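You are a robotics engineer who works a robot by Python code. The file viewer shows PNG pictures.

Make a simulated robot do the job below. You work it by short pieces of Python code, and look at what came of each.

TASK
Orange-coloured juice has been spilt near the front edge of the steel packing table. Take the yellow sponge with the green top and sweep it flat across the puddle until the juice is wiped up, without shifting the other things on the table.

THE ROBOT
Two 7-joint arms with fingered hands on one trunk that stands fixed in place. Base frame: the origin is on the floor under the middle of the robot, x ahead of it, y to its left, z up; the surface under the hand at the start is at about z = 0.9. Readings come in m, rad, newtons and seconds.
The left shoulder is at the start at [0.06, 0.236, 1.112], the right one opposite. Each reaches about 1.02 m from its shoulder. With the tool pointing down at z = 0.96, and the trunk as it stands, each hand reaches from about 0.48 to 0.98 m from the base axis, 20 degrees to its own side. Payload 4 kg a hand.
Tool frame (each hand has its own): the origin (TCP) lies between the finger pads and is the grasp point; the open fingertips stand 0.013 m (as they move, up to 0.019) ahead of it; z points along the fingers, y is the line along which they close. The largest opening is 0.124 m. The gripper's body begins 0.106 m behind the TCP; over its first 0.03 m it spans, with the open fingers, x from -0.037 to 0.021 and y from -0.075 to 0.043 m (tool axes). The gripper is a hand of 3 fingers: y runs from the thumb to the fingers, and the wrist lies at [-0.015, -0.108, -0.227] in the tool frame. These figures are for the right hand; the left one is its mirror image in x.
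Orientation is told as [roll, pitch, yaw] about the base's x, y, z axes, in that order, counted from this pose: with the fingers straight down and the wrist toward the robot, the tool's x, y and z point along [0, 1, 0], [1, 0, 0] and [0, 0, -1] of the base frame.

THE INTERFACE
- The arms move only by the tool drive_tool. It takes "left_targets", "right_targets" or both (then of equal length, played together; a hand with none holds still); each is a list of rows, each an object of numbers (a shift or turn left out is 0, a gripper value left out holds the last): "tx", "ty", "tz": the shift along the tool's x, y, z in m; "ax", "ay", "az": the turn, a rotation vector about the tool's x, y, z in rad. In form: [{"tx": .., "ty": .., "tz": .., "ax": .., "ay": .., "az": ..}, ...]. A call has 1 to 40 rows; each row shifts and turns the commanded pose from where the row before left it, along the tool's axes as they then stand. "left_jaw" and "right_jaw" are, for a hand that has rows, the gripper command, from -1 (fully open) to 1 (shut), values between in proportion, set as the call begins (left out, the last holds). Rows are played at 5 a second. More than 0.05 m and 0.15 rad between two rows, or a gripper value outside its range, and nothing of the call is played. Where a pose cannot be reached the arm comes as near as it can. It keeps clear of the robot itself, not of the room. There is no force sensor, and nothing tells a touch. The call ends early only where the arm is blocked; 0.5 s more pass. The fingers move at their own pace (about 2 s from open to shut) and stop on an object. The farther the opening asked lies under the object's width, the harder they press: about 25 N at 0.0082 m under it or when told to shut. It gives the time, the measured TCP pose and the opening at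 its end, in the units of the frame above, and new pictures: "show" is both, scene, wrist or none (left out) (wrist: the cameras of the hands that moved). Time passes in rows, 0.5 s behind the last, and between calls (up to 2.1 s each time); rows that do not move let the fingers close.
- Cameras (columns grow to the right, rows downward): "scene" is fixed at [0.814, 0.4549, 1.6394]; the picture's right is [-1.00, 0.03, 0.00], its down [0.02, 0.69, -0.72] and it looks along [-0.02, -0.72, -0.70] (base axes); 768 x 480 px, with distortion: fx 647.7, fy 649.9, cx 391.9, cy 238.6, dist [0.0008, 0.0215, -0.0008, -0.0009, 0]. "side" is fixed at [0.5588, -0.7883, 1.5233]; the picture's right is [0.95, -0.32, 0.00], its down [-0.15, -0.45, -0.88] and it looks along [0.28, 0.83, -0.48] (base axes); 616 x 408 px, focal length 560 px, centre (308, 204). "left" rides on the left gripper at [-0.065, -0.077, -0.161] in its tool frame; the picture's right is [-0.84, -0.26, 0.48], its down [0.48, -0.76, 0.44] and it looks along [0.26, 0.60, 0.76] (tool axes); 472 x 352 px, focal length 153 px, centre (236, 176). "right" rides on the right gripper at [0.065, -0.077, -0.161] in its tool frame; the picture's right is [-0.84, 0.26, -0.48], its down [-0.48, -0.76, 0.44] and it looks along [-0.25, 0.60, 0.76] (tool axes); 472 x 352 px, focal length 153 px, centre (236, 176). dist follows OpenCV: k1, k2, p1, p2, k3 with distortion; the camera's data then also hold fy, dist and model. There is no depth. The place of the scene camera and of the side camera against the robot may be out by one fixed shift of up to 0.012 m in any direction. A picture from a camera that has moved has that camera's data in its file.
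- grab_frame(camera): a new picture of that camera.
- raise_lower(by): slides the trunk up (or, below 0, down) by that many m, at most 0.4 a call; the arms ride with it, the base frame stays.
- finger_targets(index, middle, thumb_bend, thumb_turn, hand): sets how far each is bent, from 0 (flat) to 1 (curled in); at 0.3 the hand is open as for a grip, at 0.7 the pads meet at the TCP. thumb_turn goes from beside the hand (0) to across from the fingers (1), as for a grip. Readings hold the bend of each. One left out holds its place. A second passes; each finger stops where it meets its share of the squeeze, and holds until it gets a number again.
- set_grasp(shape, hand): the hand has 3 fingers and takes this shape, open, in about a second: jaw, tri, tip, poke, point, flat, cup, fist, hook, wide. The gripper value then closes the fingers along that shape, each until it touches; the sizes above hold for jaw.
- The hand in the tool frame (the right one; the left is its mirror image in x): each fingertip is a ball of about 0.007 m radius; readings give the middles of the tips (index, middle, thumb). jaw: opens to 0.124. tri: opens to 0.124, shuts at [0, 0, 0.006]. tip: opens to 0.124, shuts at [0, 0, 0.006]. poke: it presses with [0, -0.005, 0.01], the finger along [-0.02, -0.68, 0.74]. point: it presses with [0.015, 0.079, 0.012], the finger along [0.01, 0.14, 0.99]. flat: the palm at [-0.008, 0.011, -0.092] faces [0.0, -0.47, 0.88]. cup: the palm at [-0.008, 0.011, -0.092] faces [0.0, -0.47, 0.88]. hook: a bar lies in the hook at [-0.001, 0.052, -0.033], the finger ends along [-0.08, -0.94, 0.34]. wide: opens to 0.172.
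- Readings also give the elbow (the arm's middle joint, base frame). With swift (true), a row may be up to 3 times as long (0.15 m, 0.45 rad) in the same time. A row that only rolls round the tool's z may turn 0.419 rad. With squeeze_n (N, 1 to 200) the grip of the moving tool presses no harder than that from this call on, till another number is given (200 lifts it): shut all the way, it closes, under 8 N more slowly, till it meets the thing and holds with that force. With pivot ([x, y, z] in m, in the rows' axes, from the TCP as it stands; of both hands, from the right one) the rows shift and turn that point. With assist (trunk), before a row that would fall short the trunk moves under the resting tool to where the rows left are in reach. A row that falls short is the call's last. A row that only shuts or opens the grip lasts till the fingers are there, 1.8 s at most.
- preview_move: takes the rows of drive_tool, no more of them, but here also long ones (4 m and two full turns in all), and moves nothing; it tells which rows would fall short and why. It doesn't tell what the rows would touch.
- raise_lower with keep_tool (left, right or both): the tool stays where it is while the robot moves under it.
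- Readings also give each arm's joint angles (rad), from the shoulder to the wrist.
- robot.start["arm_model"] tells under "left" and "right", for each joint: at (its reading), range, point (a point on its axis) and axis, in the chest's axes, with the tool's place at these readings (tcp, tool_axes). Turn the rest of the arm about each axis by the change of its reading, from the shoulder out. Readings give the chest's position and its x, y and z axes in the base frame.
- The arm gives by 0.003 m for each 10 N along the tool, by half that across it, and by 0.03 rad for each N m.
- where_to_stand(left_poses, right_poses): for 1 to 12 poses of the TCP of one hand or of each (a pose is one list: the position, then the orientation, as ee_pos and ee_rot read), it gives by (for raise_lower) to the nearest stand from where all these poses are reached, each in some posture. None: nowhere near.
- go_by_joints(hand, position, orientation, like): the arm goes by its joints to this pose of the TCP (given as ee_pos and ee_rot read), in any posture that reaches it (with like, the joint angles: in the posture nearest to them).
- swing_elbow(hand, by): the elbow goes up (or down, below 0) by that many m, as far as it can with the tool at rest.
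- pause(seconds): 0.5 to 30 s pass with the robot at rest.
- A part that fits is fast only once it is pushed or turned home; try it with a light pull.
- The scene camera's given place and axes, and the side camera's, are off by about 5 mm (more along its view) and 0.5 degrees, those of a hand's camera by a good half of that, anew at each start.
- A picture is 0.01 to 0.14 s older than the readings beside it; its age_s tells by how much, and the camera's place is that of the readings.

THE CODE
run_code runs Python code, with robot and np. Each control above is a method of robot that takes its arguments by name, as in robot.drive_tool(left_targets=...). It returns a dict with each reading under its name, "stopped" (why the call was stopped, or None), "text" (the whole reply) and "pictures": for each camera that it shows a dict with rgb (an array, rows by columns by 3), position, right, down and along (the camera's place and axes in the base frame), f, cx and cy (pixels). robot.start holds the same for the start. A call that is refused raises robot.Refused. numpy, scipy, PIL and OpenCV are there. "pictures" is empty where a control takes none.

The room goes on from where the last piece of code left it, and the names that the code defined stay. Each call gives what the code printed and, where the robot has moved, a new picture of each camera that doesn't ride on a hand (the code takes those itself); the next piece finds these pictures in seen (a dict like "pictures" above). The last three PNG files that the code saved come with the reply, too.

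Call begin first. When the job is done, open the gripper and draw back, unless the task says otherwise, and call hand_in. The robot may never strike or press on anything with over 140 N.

Request:
begin()

```text
The code runs in /workdir/runs/start0.
time_s: 0.0
left_ee_pos: [0.6698, 0.2054, 1.1821]
left_ee_rot: [0.001, 0.001, 0.0]
left_finger_gap: 0.1235
left_shape: jaw
left_bend: [0.3, 0.3, 0.3, 0.98]
left_fingertips: [[-0.0082, 0.0689, 0.0045], [0.0094, 0.0693, 0.0048], [-0.0007, -0.0695, 0.0017]]
left_joint angles: [-0.243, 0.291, -0.017, 1.639, -0.654, 0.712, 0.504]
left_elbow: [0.211, 0.3291, 1.4716]
right_ee_pos: [0.5636, -0.351, 1.169]
right_ee_rot: [0.0, 0.001, 0.003]
right_finger_gap: 0.1238
right_shape: jaw
right_bend: [0.3, 0.3, 0.3, 0.98]
right_fingertips: [[0.0074, 0.0698, 0.0048], [-0.0086, 0.0681, 0.0045], [-0.0001, -0.069, 0.0023]]
right_joint angles: [0.161, -0.021, 0.094, 1.93, -0.431, 0.586, 0.098]
right_elbow: [0.0928, -0.3732, 1.4875]
trunk travel left (down, up): [-0.475, 0.115]
chest position: [0.0024, -0.0012, 1.1111]
chest axes: [[1.0, 0.0004, -0.0016], [-0.0004, 1.0, 0.0003], [0.0016, -0.0003, 1.0]]
at 0 s; pictures: scene, side
```

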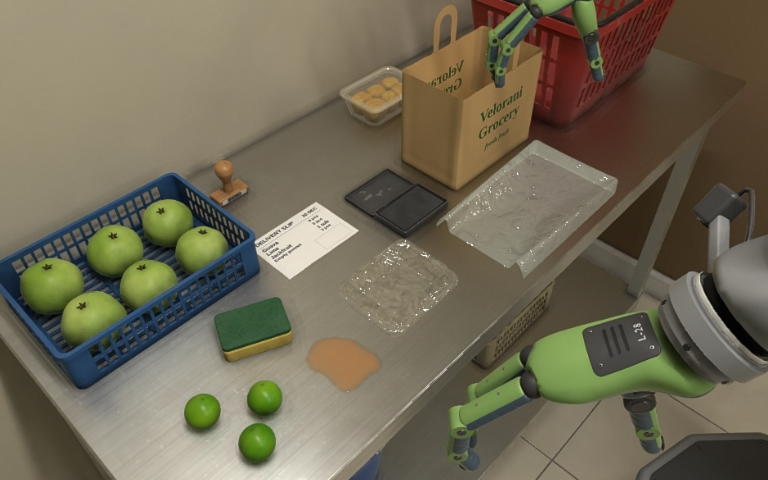

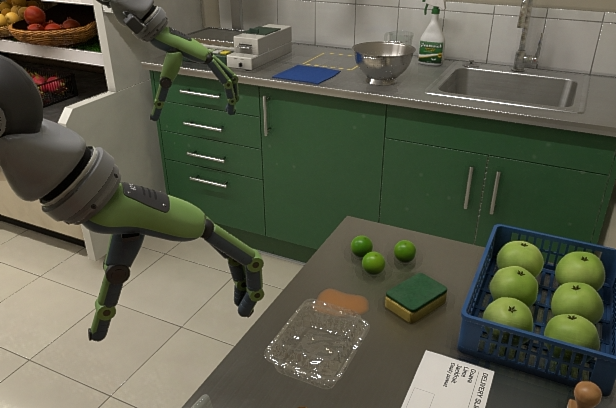

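```python
import cv2, numpy as np
from PIL import Image
print(robot.start.keys())
P=robot.start['pictures']
for k,v in P.items():
    print(k,{a:(b if a!='rgb' else b.shape) for a,b in v.items()})
print(robot.start['arm_model'])
def crop(pic,box,s,name):
    im=Image.fromarray(pic['rgb']).crop(box)
    im=im.resize((int(im.width*s),int(im.height*s)),Image.BICUBIC); im.save(name)
crop(P['scene'],(170,230,470,480),4,'a.png')
crop(P['side'],(250,210,480,400),5,'b.png')
```

```text
dict_keys(['stopped', 'text', 'time_s', 'left_ee_pos', 'left_ee_rot', 'left_finger_gap', 'left_shape', 'left_bend', 'left_fingertips', 'left_joint angles', 'left_elbow', 'right_ee_pos', 'right_ee_rot', 'right_finger_gap', 'right_shape', 'right_bend', 'right_fingertips', 'right_joint angles', 'right_elbow', 'trunk travel left (down, up)', 'chest position', 'chest axes', 'pictures', 'arm_model'])
scene {'position': array([0.814 , 0.4549, 1.6394]), 'right': array([-0.9996,  0.028 ,  0.    ]), 'down': array([ 0.0195,  0.6948, -0.7189]), 'along': array([-0.0201, -0.7186, -0.6951]), 'f': 647.7, 'cx': 391.9, 'cy': 238.6, 'fy': 649.9, 'dist': array([ 0.0008,  0.0215, -0.0008, -0.0009,  0.    ]), 'model': 'radial', 'age_s': 0.084, 'rgb': (480, 768, 3)}
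right {'position': array([ 0.4864, -0.2866,  1.3277]), 'right': array([ 0.2574, -0.8372,  0.4826]), 'down': array([-0.7605, -0.4836, -0.4334]), 'along': array([ 0.5962, -0.2554, -0.7611]), 'f': 153.4, 'cx': 236.0, 'cy': 176.0, 'age_s': 0.029, 'rgb': (352, 472, 3)}
left {'position': array([0.5922, 0.1411, 1.343 ]), 'right': array([-0.2568, -0.8377, -0.482 ]), 'down': array([-0.7605,  0.4829, -0.4342]), 'along': array([ 0.5964,  0.2551, -0.761 ]), 'f': 153.4, 'cx': 236.0, 'cy': 176.0, 'age_s': 0.045, 'rgb': (352, 472, 3)}
side {'position': array([ 0.5588, -0.7883,  1.5233]), 'right': array([ 0.9478, -0.319 ,  0.    ]), 'down': array([-0.1518, -0.4509, -0.8796]), 'along': array([ 0.2806,  0.8336, -0.4758]), 'f': 560.5, 'cx': 308.0, 'cy': 204.0, 'age_s': 0.067, 'rgb': (408, 616, 3)}
{'left': {'at': [-0.2433, 0.29199, -0.01833, 1.63869, -0.6545, 0.71244, 0.5051], 'range': [[-2.25147, 2.25147], [-1.46608, 2.05949], [-2.56563, 2.56563], [0.03491, 2.56563], [-2.86234, 2.86234], [-2.00713, 2.00713], [-3.00197, 3.00197]], 'point': [[0.0585, 0.1769, -0.1613], [0.0582, 0.2359, 0.0003], [0.0914, 0.2673, 0.1105], [0.2054, 0.3289, 0.3599], [0.3273, 0.3009, 0.3649], [0.5579, 0.2211, 0.2998], [0.6001, 0.2211, 0.244]], 'axis': [[-0.0015, 0.3432, 0.9393], [0.2415, 0.9116, -0.3327], [-0.2778, -0.2635, -0.9238], [0.2244, 0.9172, -0.3291], [-0.913, 0.3159, 0.258], [0.3854, 0.8754, 0.2918], [-0.6036, -0.0001, 0.7973]], 'slides': [False, False, False, False, False, False, False], 'tcp': [0.666, 0.206, 0.0733], 'tool_axes': [[-0.0004, 1.0, -0.0003], [1.0, 0.0004, 0.0022], [0.0022, -0.0003, -1.0]]}, 'right': {'at': [0.16057, -0.02164, 0.09495, 1.92999, -0.43075, 0.58713, 0.09756], 'range': [[-2.25147, 2.25147], [-1.46608, 2.05949], [-2.56563, 2.56563], [0.03491, 2.56563], [-2.86234, 2.86234], [-2.00713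, 2.00713], [-3.00197, 3.00197]], 'point': [[0.0585, -0.1763, -0.1612], [0.0582, -0.2353, 0.0005], [0.0555, -0.2757, 0.1126], [0.0883, -0.3729, 0.3743], [0.2132, -0.3798, 0.3695], [0.4511, -0.3659, 0.2859], [0.4934, -0.3659, 0.2301]], 'axis': [[0.0015, 0.3426, -0.9395], [0.1593, 0.9274, 0.3385], [-0.0229, -0.3393, 0.9404], [0.0649, 0.9382, 0.3401], [0.9421, 0.0548, -0.331], [-0.0784, 0.9952, -0.0585], [0.6036, 0.0007, -0.7973]], 'slides': [False, False, False, False, False, False, False], 'tcp': [0.5592, -0.3507, 0.0595], 'tool_axes': [[-0.0008, 1.0, 0.0003], [1.0, 0.0008, 0.0023], [0.0023, 0.0003, -1.0]]}}
at 0 s; pictures: a.png, b.png
```

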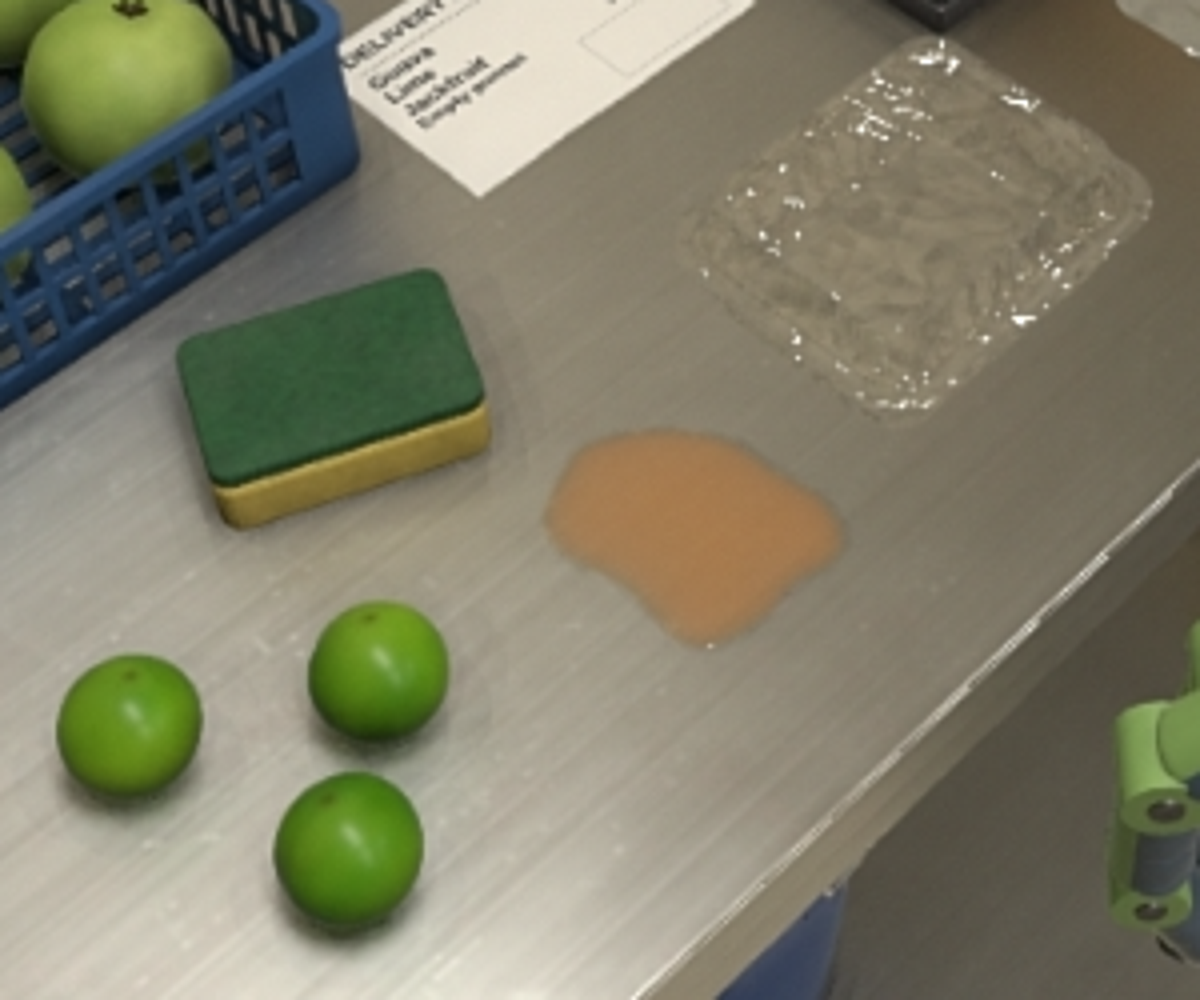

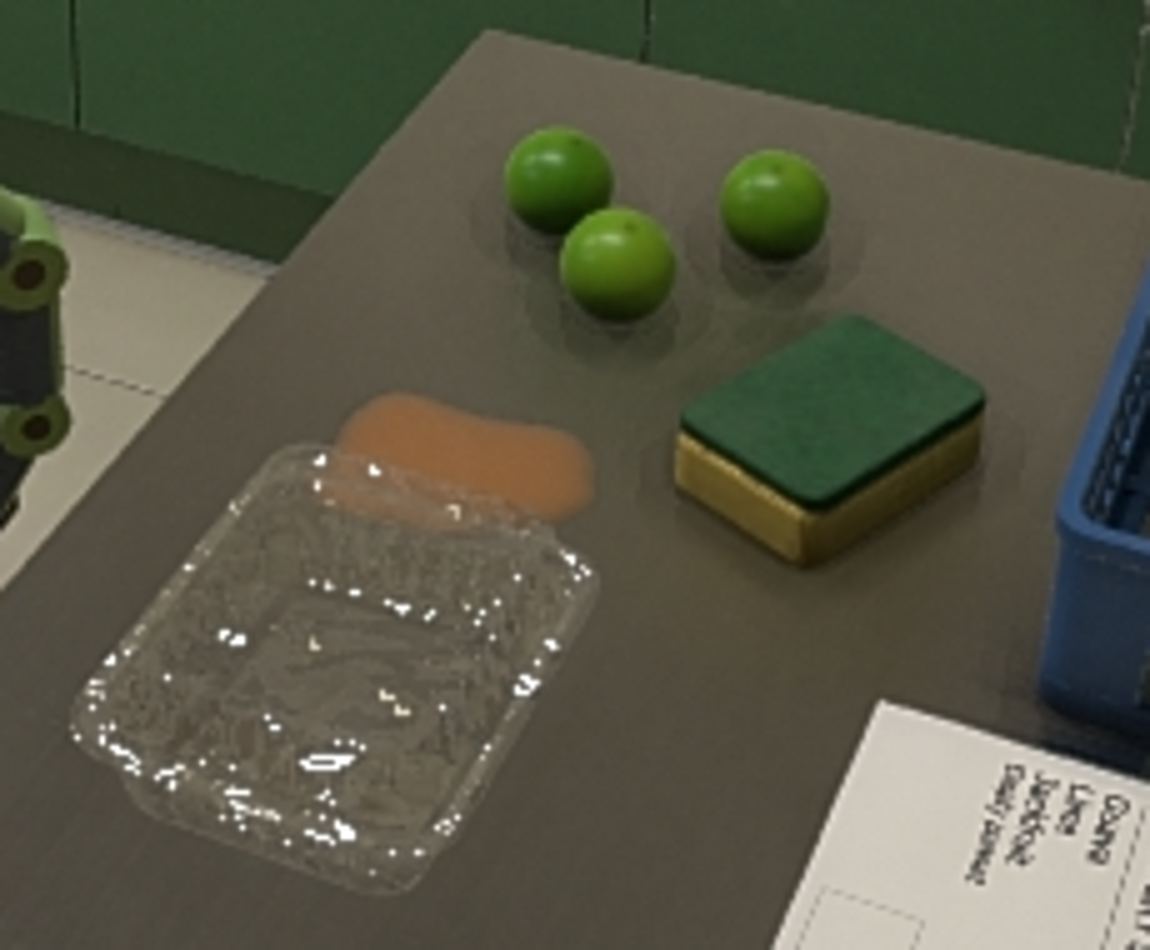

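```python
def ray(pic,u,v):
    fx=pic['f']; fy=pic.get('fy',fx)
    if 'dist' in pic:
        K=np.array([[fx,0,pic['cx']],[0,fy,pic['cy']],[0,0,1]])
        x,y=cv2.undistortPoints(np.array([[[u,v]]],float),K,np.array(pic['dist']))[0,0]
    else:
        x=(u-pic['cx'])/fx;y=(v-pic['cy'])/fy
    d=np.array(pic['right'])*x+np.array(pic['down'])*y+np.array(pic['along'])
    return np.array(pic['position']),d/np.linalg.norm(d)
def onz(pic,u,v,z):
    o,d=ray(pic,u,v); return o+d*(z-o[2])/d[2]
def tri(*obs):
    A=np.zeros((3,3));b=np.zeros(3);R=[]
    for pic,u,v in obs:
        o,d=ray(pic,u,v);M=np.eye(3)-np.outer(d,d);A+=M;b+=M@o;R.append((o,M))
    p=np.linalg.solve(A,b)
    return p,[round(float(np.linalg.norm(M@(p-o))),4) for o,M in R]
def proj(pic,p):
    q=np.array(p)-pic['position']
    x=q@pic['right']/(q@pic['along']);y=q@pic['down']/(q@pic['along'])
    if 'dist' in pic:
        k1,k2,p1,p2,k3=pic['dist'];r2=x*x+y*y;s=1+k1*r2+k2*r2*r2+k3*r2**3
        x,y=x*s+2*p1*x*y+p2*(r2+2*x*x),y*s+p1*(r2+2*y*y)+2*p2*x*y
    return np.array([pic['cx']+pic['f']*x,pic['cy']+pic.get('fy',pic['f'])*y])
np.set_printoptions(precision=4,suppress=True)
S=P['scene'];D=P['side']
a=lambda x,y:(S,170+x/4-.5,230+y/4-.5)
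b=lambda x,y:(D,250+x/5-.5,210+y/5-.5)
for n,(p,q) in dict(lime1=((379,670),(617,264)),lime2=((130,726),(775,204)),lime3=((349,849),(558,181)),
  spA=((172,345),(992,398)),spB=((436,262),(815,512)),spC=((490,402),(674,420)),spD=((217,492),(856,310)),
  paper=((480,196),(882,701)),pud=((708,646),(395,394))).items():
    print(n,*tri(a(*p),b(*q)))
crop(P['left'],(0,0,472,352),2,'a.png')
crop(P['right'],(0,0,472,352),2,'b.png')
```

```text
lime1 [0.9583 0.0021 0.926 ] [0.0045, 0.0045]
lime2 [1.0333 0.0201 0.9264] [0.0043, 0.0043]
lime3 [0.9604 0.0629 0.9256] [0.0044, 0.0044]
spA [ 1.0428 -0.1239  0.9341] [0.005, 0.005]
spB [ 0.9551 -0.1599  0.9343] [0.0047, 0.0047]
spC [ 0.9322 -0.0989  0.9322] [0.0033, 0.0033]
spD [ 1.0203 -0.063   0.9339] [0.0022, 0.0022]
paper [ 0.9488 -0.2186  0.9056] [0.0033, 0.0033]
pud [ 0.8587 -0.0196  0.9035] [0.0018, 0.0018]
at 0 s; pictures: a.png, b.png
```

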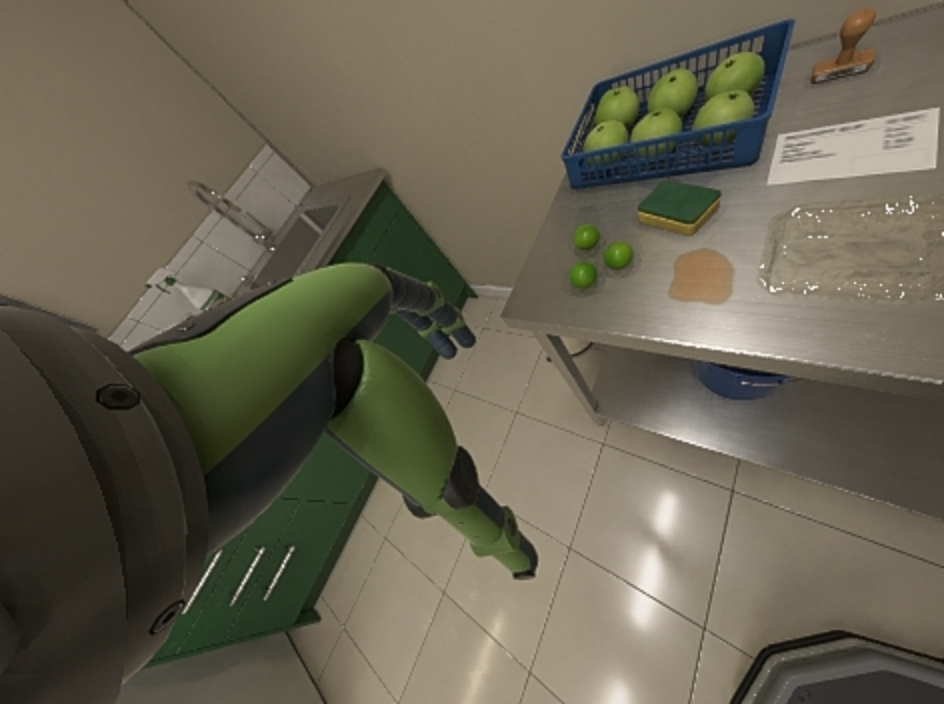

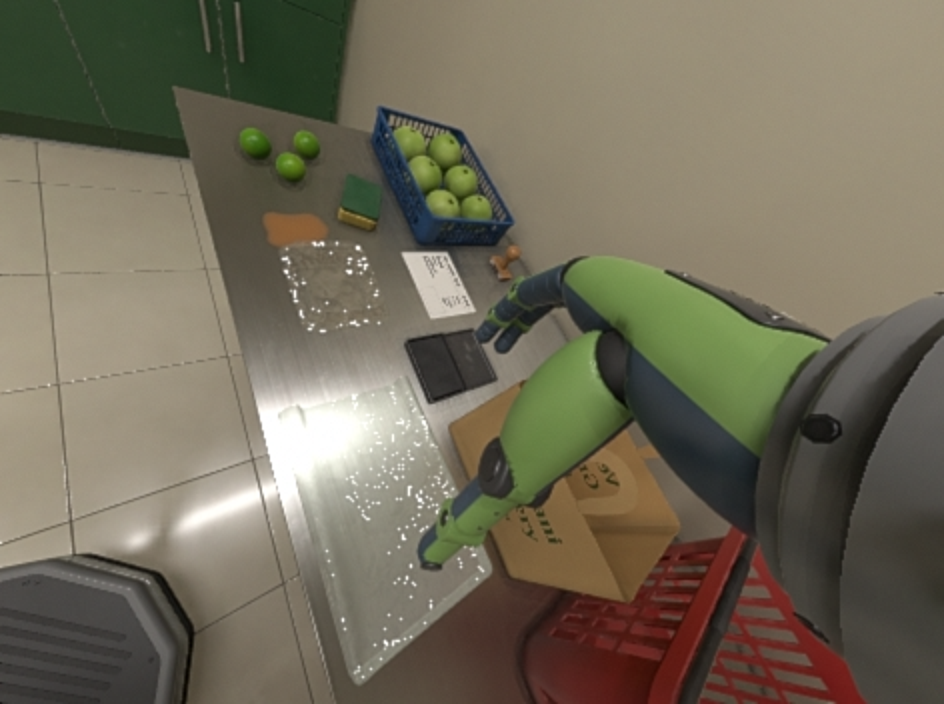

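```python
def projv(pic,Pts):
    q=Pts-pic['position']
    zz=q@pic['along']
    x=q@pic['right']/zz;y=q@pic['down']/zz
    if 'dist' in pic:
        k1,k2,p1,p2,k3=pic['dist'];r2=x*x+y*y;s=1+k1*r2+k2*r2*r2+k3*r2**3
        x,y=x*s+2*p1*x*y+p2*(r2+2*x*x),y*s+p1*(r2+2*y*y)+2*p2*x*y
    return pic['cx']+pic['f']*x,pic['cy']+pic.get('fy',pic['f'])*y
X0,X1,Y0,Y1=0.66,1.12,-0.33,0.15
def topview(pic,z,res=0.0005,grid=True):
    xs=np.arange(X1,X0,-res);ys=np.arange(Y1,Y0,-res)
    XX,YY=np.meshgrid(xs,ys,indexing='ij')
    u,v=projv(pic,np.stack([XX,YY,np.full_like(XX,z)],-1))
    im=cv2.remap(np.ascontiguousarray(pic['rgb']),u.astype('f4'),v.astype('f4'),cv2.INTER_CUBIC)
    if grid:
        for x in np.arange(0.7,X1,0.05):
            r=int(round((X1-x)/res));im[r,::4]=255;cv2.putText(im,'%.2f'%x,(2,r-3),0,0.45,(255,255,0),1)
        for y in np.arange(-0.3,Y1-0.001,0.05):
            c=int(round((Y1-y)/res));im[::4,c]=255;cv2.putText(im,'%.2f'%y,(c+2,12),0,0.45,(255,255,0),1)
    return im
Image.fromarray(topview(S,0.902)).save('a.png')
Image.fromarray(topview(D,0.902)).save('b.png')
Image.fromarray(topview(P['left'],0.902)).save('c.png')
for n,(p,q) in dict(p1=((670,245),(605,565)),p2=((935,25),(405,908)),p3=((1165,195),(60,730)),p4=((905,425),(290,435))).items():
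    print(n,*tri(a(*p),b(*q)))
L=P['left'];Rr=P['right']
l=lambda x,y:(L,x/2-.5,y/2-.5)
r=lambda x,y:(Rr,x/2-.5,y/2-.5)
for n,(p,q,s,t) in dict(lime1=((379,670),(617,264),(619,255),(290,167)),lime2=((130,726),(775,204),(586,237),(306,144)),lime3=((349,849),(558,181),(583,274),(255,143)),paper=((480,196),(882,701),(768,184),(402,251))).items():
    print(n,*tri(a(*p),b(*q),l(*s),r(*t)),*tri(l(*s),r(*t)))
```

```text
p1 [ 0.8743 -0.1653  0.9367] [0.0015, 0.0015]
p2 [ 0.7698 -0.2766  0.9354] [0.0061, 0.0061]
p3 [ 0.693  -0.1834  0.9382] [0.0023, 0.0023]
p4 [ 0.7953 -0.0787  0.9431] [0.0014, 0.0014]
lime1 [ 0.9557 -0.0042  0.9213] [0.0081, 0.0075, 0.0073, 0.0039] [ 0.9522 -0.0082  0.9193] [0.0025, 0.0025]
lime2 [1.0316 0.0142 0.9211] [0.0075, 0.0076, 0.0072, 0.0043] [1.0295 0.0103 0.918 ] [0.0029, 0.0029]
lime3 [0.9587 0.0568 0.9208] [0.0073, 0.0077, 0.0063, 0.0043] [0.9568 0.0527 0.9183] [0.0022, 0.0022]
paper [ 0.9454 -0.2246  0.903 ] [0.0074, 0.006, 0.0083, 0.0043] [ 0.9418 -0.2281  0.9016] [0.0044, 0.0044]
at 0 s; pictures: a.png, b.png, c.png
```

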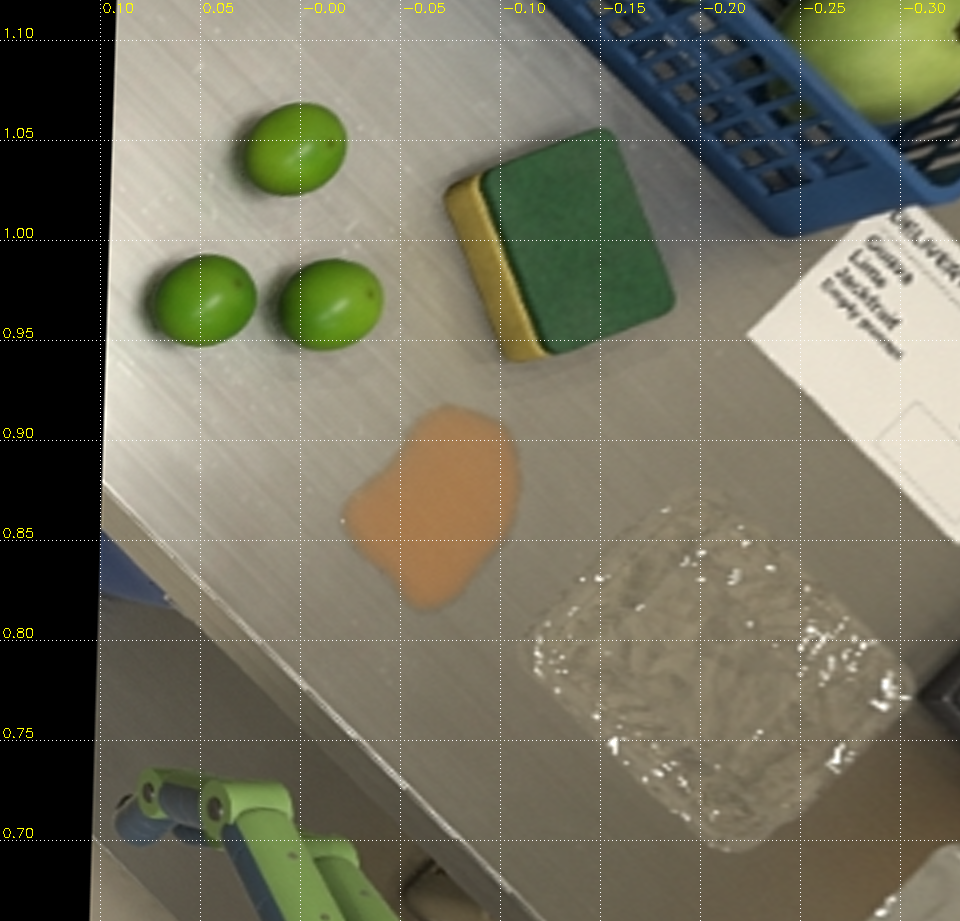

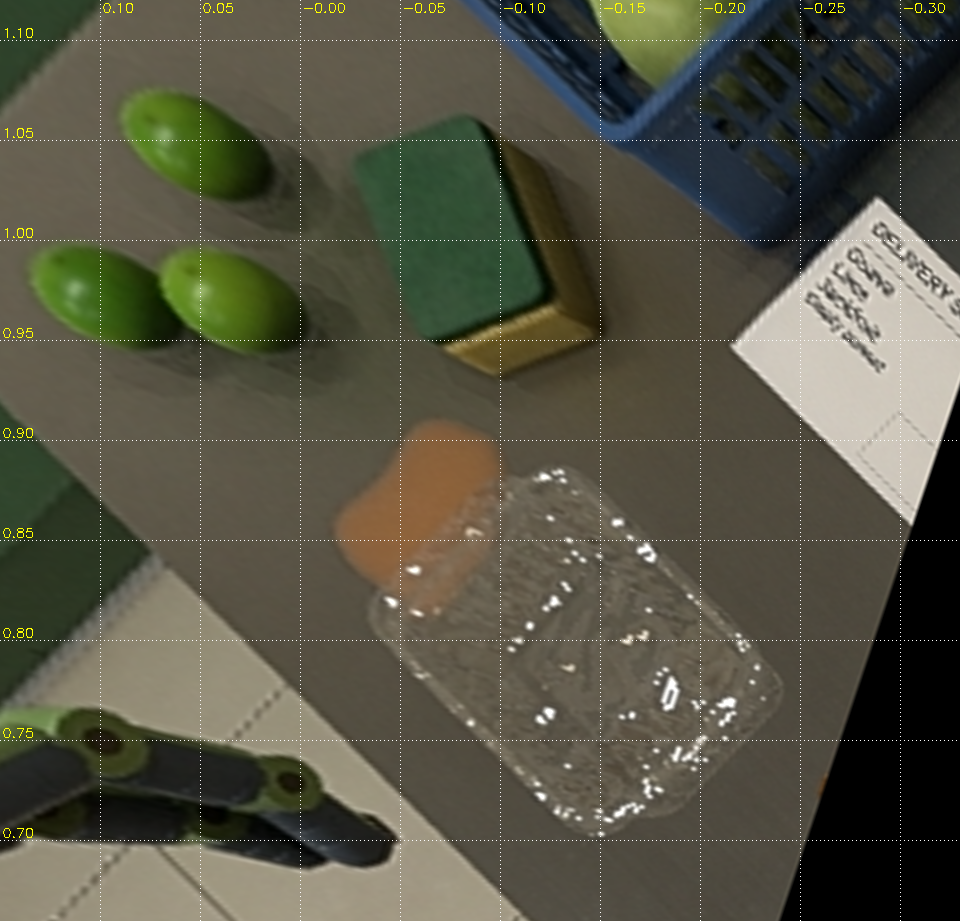

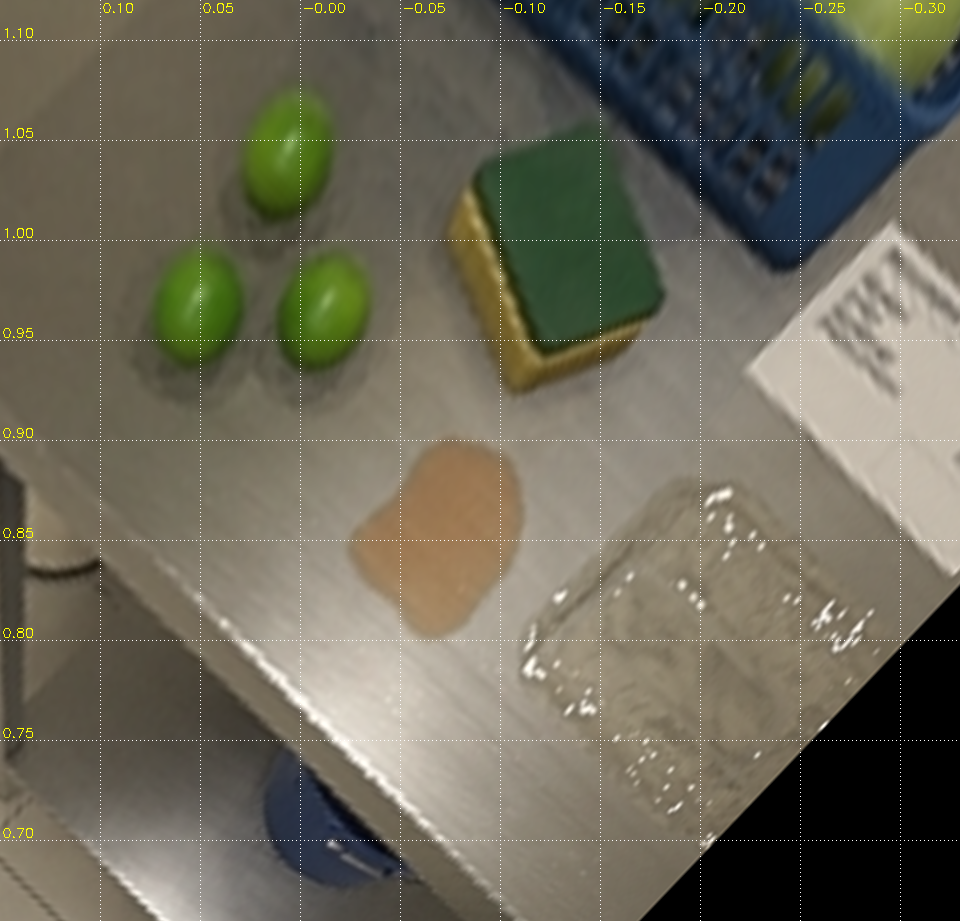

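```python
from scipy.spatial.transform import Rotation as Rot
R0=np.array([[0,1,0],[1,0,0],[0,0,-1.]]).T
def Rof(rpy): return Rot.from_euler('xyz',rpy).as_matrix()@R0
def rpy_of(R): return Rot.from_matrix(R@R0.T).as_euler('xyz')
st=robot.start
cmd={h:(np.array(st[h+'_ee_pos']),Rof(st[h+'_ee_rot'])) for h in('left','right')}
def rows_to(p0,Ra,p1,Rb,step=0.03,astep=0.1,n=None):
    rv=Rot.from_matrix(Ra.T@Rb).as_rotvec()
    if n is None: n=max(1,int(np.ceil(max(np.linalg.norm(p1-p0)/step,np.linalg.norm(rv)/astep))))
    rows=[];R=Ra.copy()
    for i in range(n):
        t=R.T@((p1-p0)/n);w=rv/n
        rows.append(dict(tx=float(t[0]),ty=float(t[1]),tz=float(t[2]),ax=float(w[0]),ay=float(w[1]),az=float(w[2])))
        R=R@Rot.from_rotvec(w).as_matrix()
    return rows
d2r=np.pi/180
for tilt in (25,30,35,40,45):
    p=np.array([0.985,-0.115,0.918]);e=[tilt*d2r,0,-68*d2r]
    rows=rows_to(*cmd['right'],p+[0,0,0.06],Rof(e),0.05,0.15)+rows_to(p+[0,0,0.06],Rof(e),p,Rof(e))
    print(tilt,len(rows),robot.preview_move(right_targets=rows)['text'])
    print(robot.where_to_stand(right_poses=[list(p)+e])['text'])
# basket rim corner
print('basket rim near corner',*tri((S,256,237),(D,461,313)))
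print('basket rim far corner',*tri((S,65,359),(D,495,225)))
```

```text
25 13 right hand would fall short: row 11 (row 11: the arm is stretched; short by 0.034 m and 0.087 rad; no clear posture reaches the last pose from here; with assist the robot looks for a place from which the rows are in reach)
right fingertips at the last pose, as now bent (base frame): [[1.018, -0.176, 0.918], [1.004, -0.182, 0.911], [0.959, -0.052, 0.918]]
by: None
30 13 right hand would fall short: row 11 (row 11: the arm is stretched; short by 0.015 m and 0.035 rad; no clear posture reaches the last pose from here; it does with the tool turned by [0.192, -0.489, 0.0] rad about the base axes; with assist the robot looks for a place from which the rows are in reach)
right fingertips at the last pose, as now bent (base frame): [[1.019, -0.176, 0.919], [1.005, -0.182, 0.911], [0.959, -0.051, 0.918]]
by: None
35 13 every row is in reach
right fingertips at the last pose, as now bent (base frame): [[1.018, -0.176, 0.92], [1.005, -0.181, 0.91], [0.959, -0.051, 0.918]]
by: None
40 13 every row is in reach
right fingertips at the last pose, as now bent (base frame): [[1.018, -0.176, 0.92], [1.006, -0.181, 0.91], [0.959, -0.051, 0.918]]
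by: None
45 13 every row is in reach
right fingertips at the last pose, as now bent (base frame): [[1.018, -0.177, 0.921], [1.007, -0.181, 0.909], [0.96, -0.051, 0.918]]
by: None
basket rim near corner [ 0.9911 -0.2338  0.9797] [0.0032, 0.0032]
basket rim far corner [ 1.1979 -0.0249  0.9783] [0.004, 0.004]
at 0 s; pictures: scene, side
```

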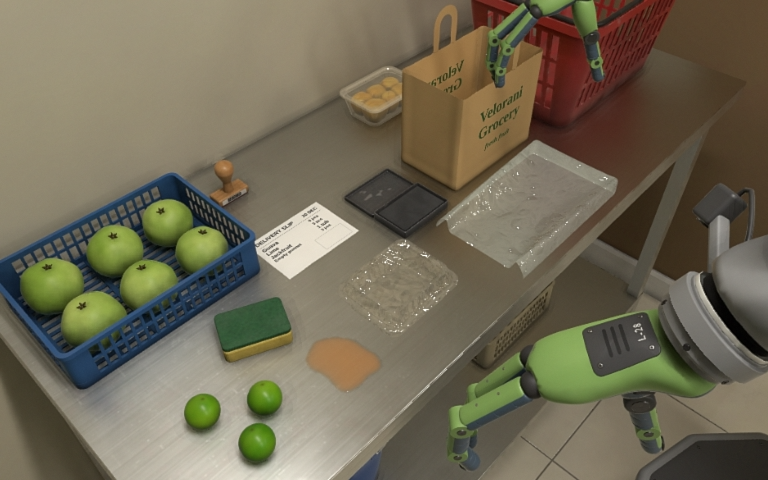

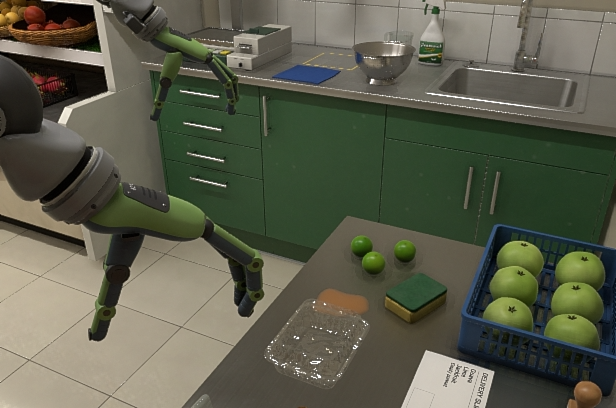

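```python
last=None
def show(res,h='right'):
    print('t',res['time_s'],'pos',res[h+'_ee_pos'],'rot deg',np.round(np.array(res[h+'_ee_rot'])/d2r,1),'gap',res[h+'_finger_gap'],'stopped',res['stopped'])
    print('  bend',res[h+'_bend'],'tips',res[h+'_fingertips']);print('  q',res[h+'_joint angles'],'elbow',res[h+'_elbow'],'chest',res['chest position'])
def go(h,wps,step=0.025,astep=0.1,jaw=None,showp='both',**kw):
    global last
    p0,Ra=cmd[h];rows=[]
    for p,e in wps:
        p=np.array(p,float);Rb=Rof(e) if np.shape(e)==(3,) else e
        rows+=rows_to(p0,Ra,p,Rb,step,astep);p0,Ra=p,Rb
    args={h+'_targets':rows,'show':showp}
    if jaw is not None: args[h+'_jaw']=jaw
    res=robot.drive_tool(**args,**kw)
    cmd[h]=(p0,Ra);last=res;show(res,h)
    print('  err mm',np.round((np.array(res[h+'_ee_pos'])-p0)*1000,1),'rot err deg',np.round(Rot.from_matrix(Rof(res[h+'_ee_rot'])@Ra.T).as_rotvec()/d2r,2))
    if res['stopped'] or 'short' in res['text']: print(res['text'])
    return res
E=[39*d2r,0,-68*d2r]
res=go('right',[([0.90,-0.12,1.06],E)],jaw=-0.55)
print(res['text'])
print(res['pictures'].keys())
crop(res['pictures']['right'],(0,0,472,352),2.5,'a.png')
obs=[res]
```

```text
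t 4.7 pos [0.899, -0.1218, 1.0598] rot deg [ 38.8  -0.2 -68.1] gap 0.0963 stopped None
  bend [0.39, 0.39, 0.37, 0.99] tips [[0.008, 0.055, 0.0046], [-0.0089, 0.0542, 0.0048], [0.0007, -0.0565, 0.0042]]
  q [-0.361, 0.923, -0.152, 1.183, -1.278, 0.771, 2.445] elbow [0.3815, -0.2008, 1.3489] chest [0.0029, 0.001, 1.1118]
  err mm [-1.  -1.8 -0.2] rot err deg [-0.22  0.08 -0.12]
time_s: 4.7
left_ee_pos: [0.6703, 0.2065, 1.1831]
left_ee_rot: [0.001, 0.001, 0.002]
left_finger_gap: 0.1235
left_shape: jaw
left_bend: [0.3, 0.3, 0.3, 0.98]
left_fingertips: [[-0.0082, 0.0689, 0.0045], [0.0094, 0.0693, 0.0048], [-0.0007, -0.0695, 0.0017]]
left_joint angles: [-0.244, 0.29, -0.017, 1.639, -0.654, 0.716, 0.506]
left_elbow: [0.2056, 0.3312, 1.4684]
right_ee_pos: [0.899, -0.1218, 1.0598]
right_ee_rot: [0.678, -0.003, -1.189]
right_finger_gap: 0.0963
right_shape: jaw
right_bend: [0.39, 0.39, 0.37, 0.99]
right_fingertips: [[0.008, 0.055, 0.0046], [-0.0089, 0.0542, 0.0048], [0.0007, -0.0565, 0.0042]]
right_joint angles: [-0.361, 0.923, -0.152, 1.183, -1.278, 0.771, 2.445]
right_elbow: [0.3815, -0.2008, 1.3489]
right joints allow a turn about the tool's z of: [0.873, -1.047]
trunk travel left (down, up): [-0.475, 0.115]
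chest position: [0.0029, 0.001, 1.1118]
chest axes: [[1.0, 0.0001, -0.0025], [-0.0001, 1.0, -0.0004], [0.0025, 0.0004, 1.0]]
dict_keys(['scene', 'right'])
at 5 s; pictures: scene, side, a.png
```

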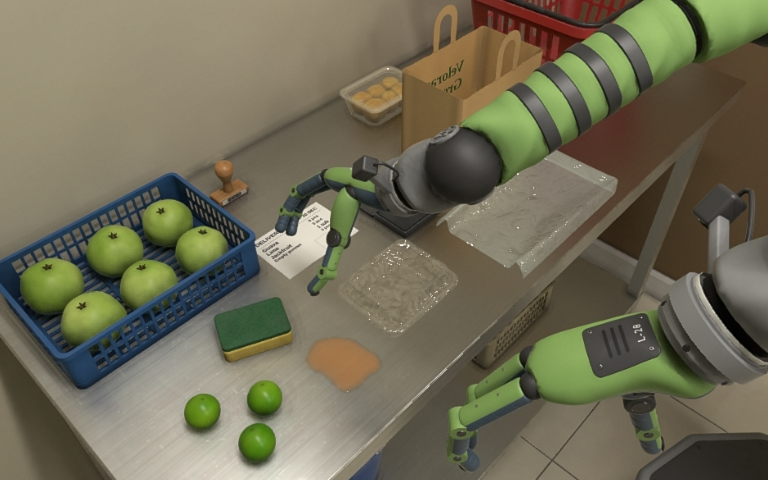

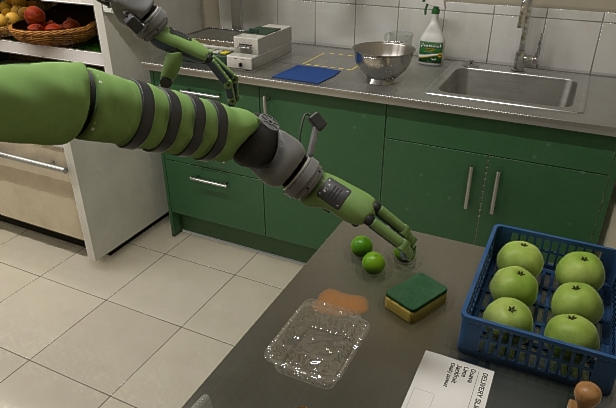

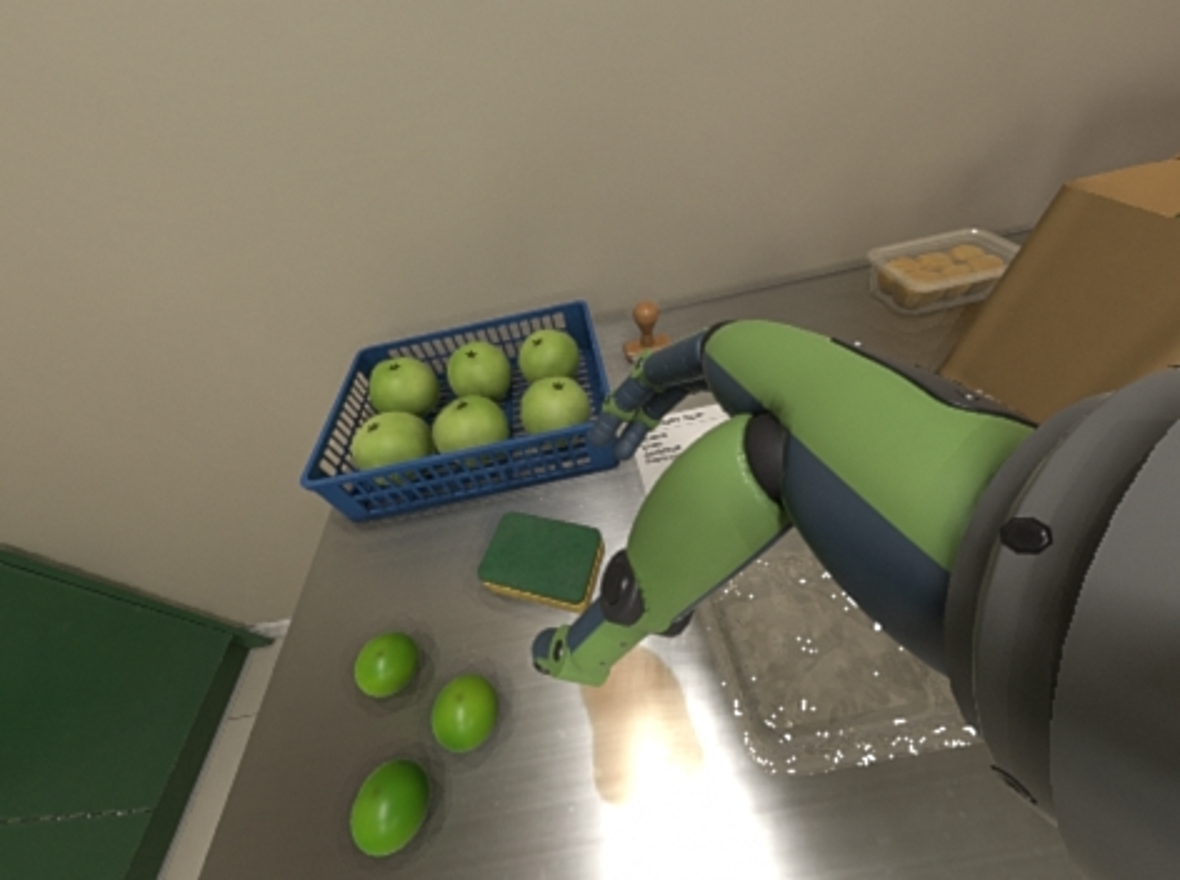

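```python
def tipsW(res,h='right'):
    R=Rof(res[h+'_ee_rot']);return [np.array(res[h+'_ee_pos'])+R@np.array(t) for t in res[h+'_fingertips']]
def over(pic,pts,box,s,name,rad=None,polys=()):
    im=np.array(Image.fromarray(pic['rgb']).crop(box).resize((int((box[2]-box[0])*s),int((box[3]-box[1])*s)),Image.BICUBIC))
    f=lambda p:tuple(int(round(c)) for c in (proj(pic,p)+.5-box[:2])*s)
    for p in pts:
        cv2.circle(im,f(p),2,(255,0,0),-1)
        if rad: cv2.circle(im,f(p),int(rad*pic['f']/((p-pic['position'])@pic['along'])*s),(255,0,0),1)
    for pl in polys:
        cv2.polylines(im,[np.array([f(np.array(p)) for p in pl])],True,(255,0,255),1)
    Image.fromarray(im).save(name)
res=go('right',[([0.965,-0.122,0.99],E)])
res['pictures']['side']=robot.grab_frame(camera='side')['pictures']['side']
obs.append(res)
T=tipsW(res)
over(res['pictures']['scene'],T,(190,210,370,380),6,'a.png',0.007)
over(res['pictures']['side'],T,(330,200,480,340),7,'b.png',0.007)
over(res['pictures']['right'],T,(130,130,330,330),5,'c.png',0.007)
print(T)
```

```text
t 6.2 pos [0.9659, -0.1245, 0.9889] rot deg [ 38.8  -0.2 -68.1] gap 0.0963 stopped None
  bend [0.39, 0.39, 0.37, 0.99] tips [[0.008, 0.055, 0.0046], [-0.0089, 0.0542, 0.0048], [0.0007, -0.0565, 0.0042]]
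  q [-0.265, 1.187, -0.119, 0.824, -1.21, 0.763, 2.307] elbow [0.4338, -0.1871, 1.2505] chest [0.003, 0.0011, 1.1118]
  err mm [ 0.9 -2.5 -1.1] rot err deg [-0.22  0.08 -0.12]
[array([ 0.9949, -0.1721,  0.9905]), array([ 0.9825, -0.1763,  0.9797]), array([ 0.9478, -0.0709,  0.9859])]
at 6 s; pictures: scene, side, a.png, b.png, c.png
```

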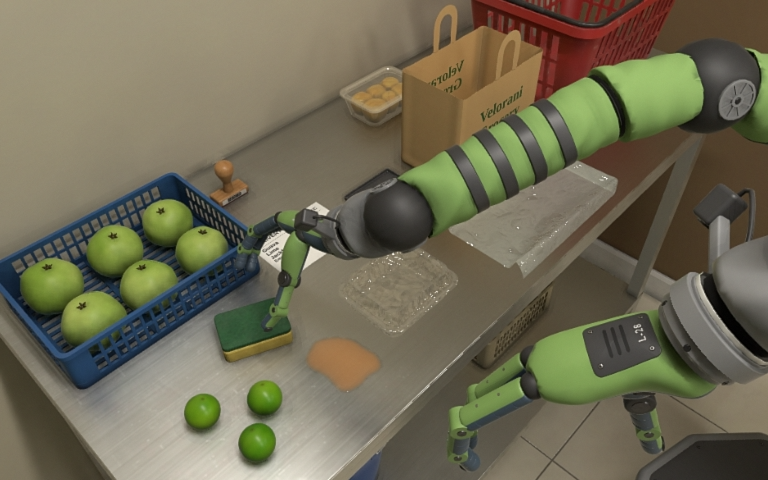

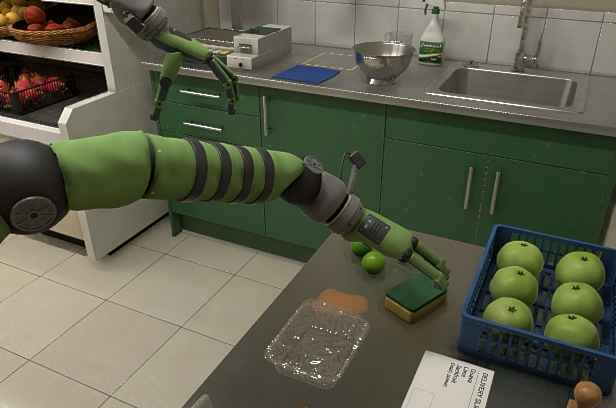

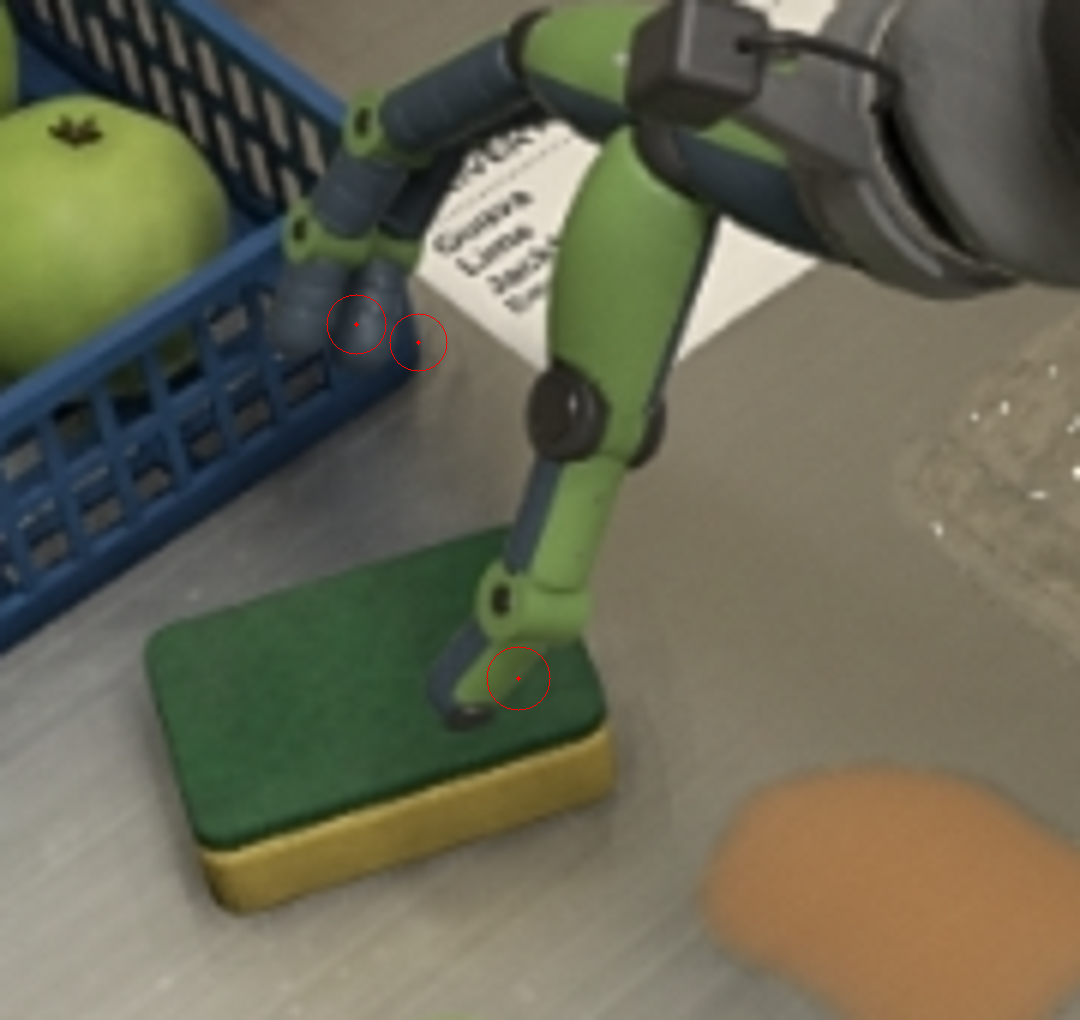

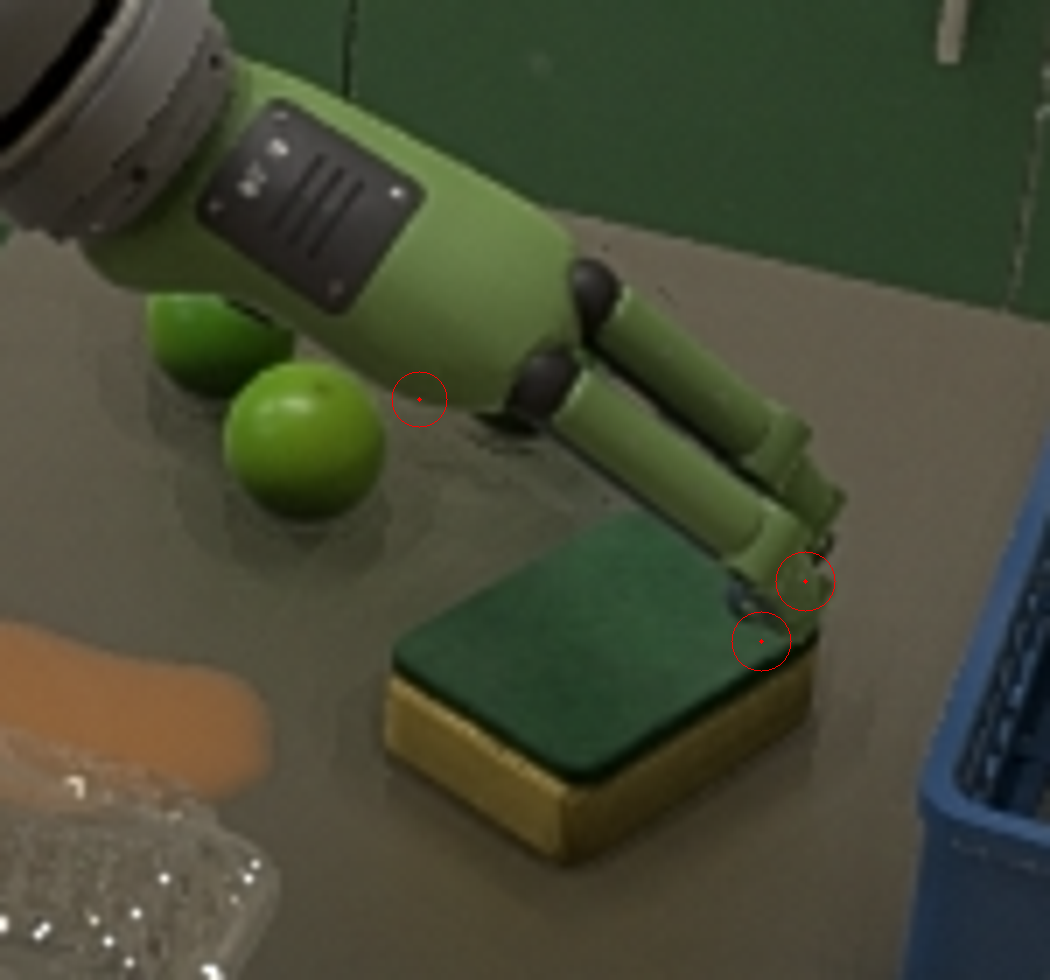

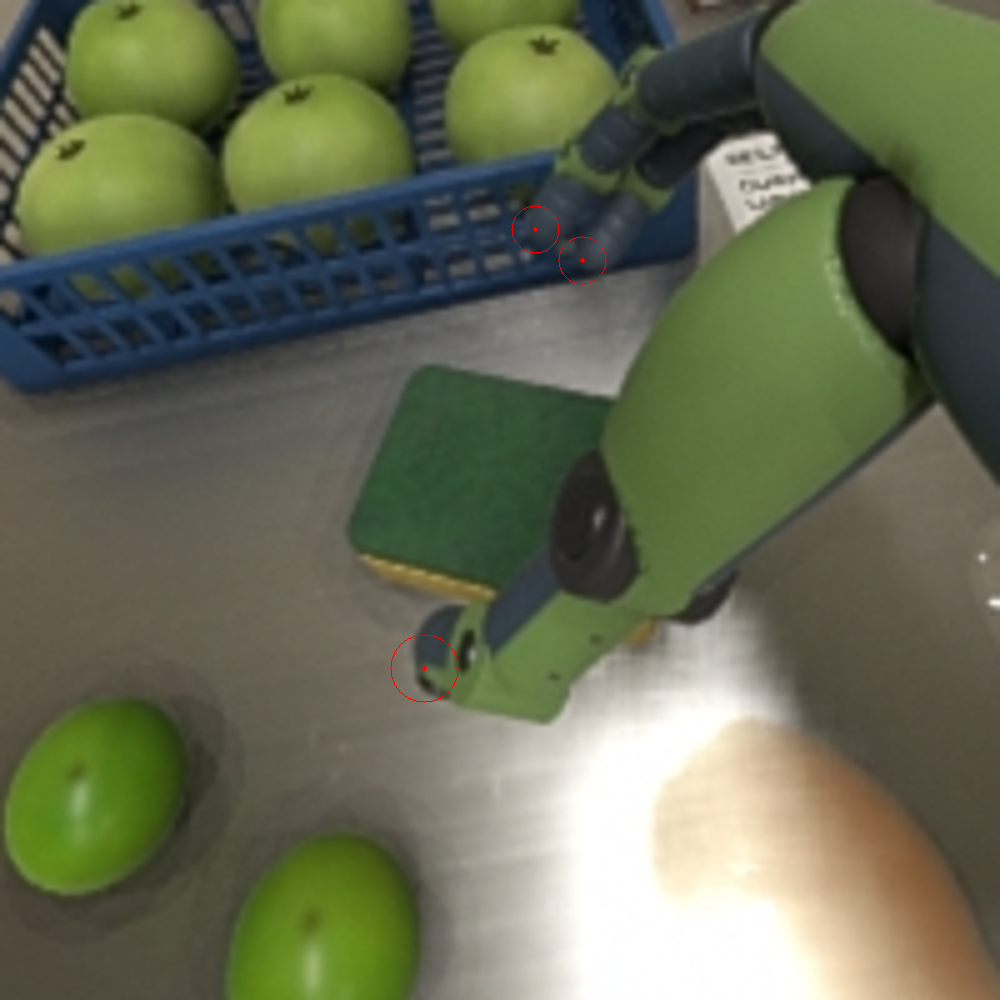

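```python
from scipy.optimize import least_squares
def blob(pic,seed,hl=(32,60),smin=140):
    hsv=cv2.cvtColor(np.ascontiguousarray(pic['rgb']),cv2.COLOR_RGB2HSV)
    m=((hsv[...,0]>=hl[0])&(hsv[...,0]<=hl[1])&(hsv[...,1]>smin)).astype('u1')
    return m
W0=P['right'];W1=obs[0]['pictures']['right'];W2=obs[1]['pictures']['right']
S1=obs[0]['pictures']['scene'];S2=obs[1]['pictures']['scene'];D2=obs[1]['pictures']['side']
over(S1,tipsW(obs[0]),(260,180,360,310),8,'a.png',0.007)
crop(W1,(120,180,320,352),6,'b.png')
crop(S,(240,185,370,290),8,'c.png')
```

```text
at 6 s; pictures: a.png, b.png, c.png
```

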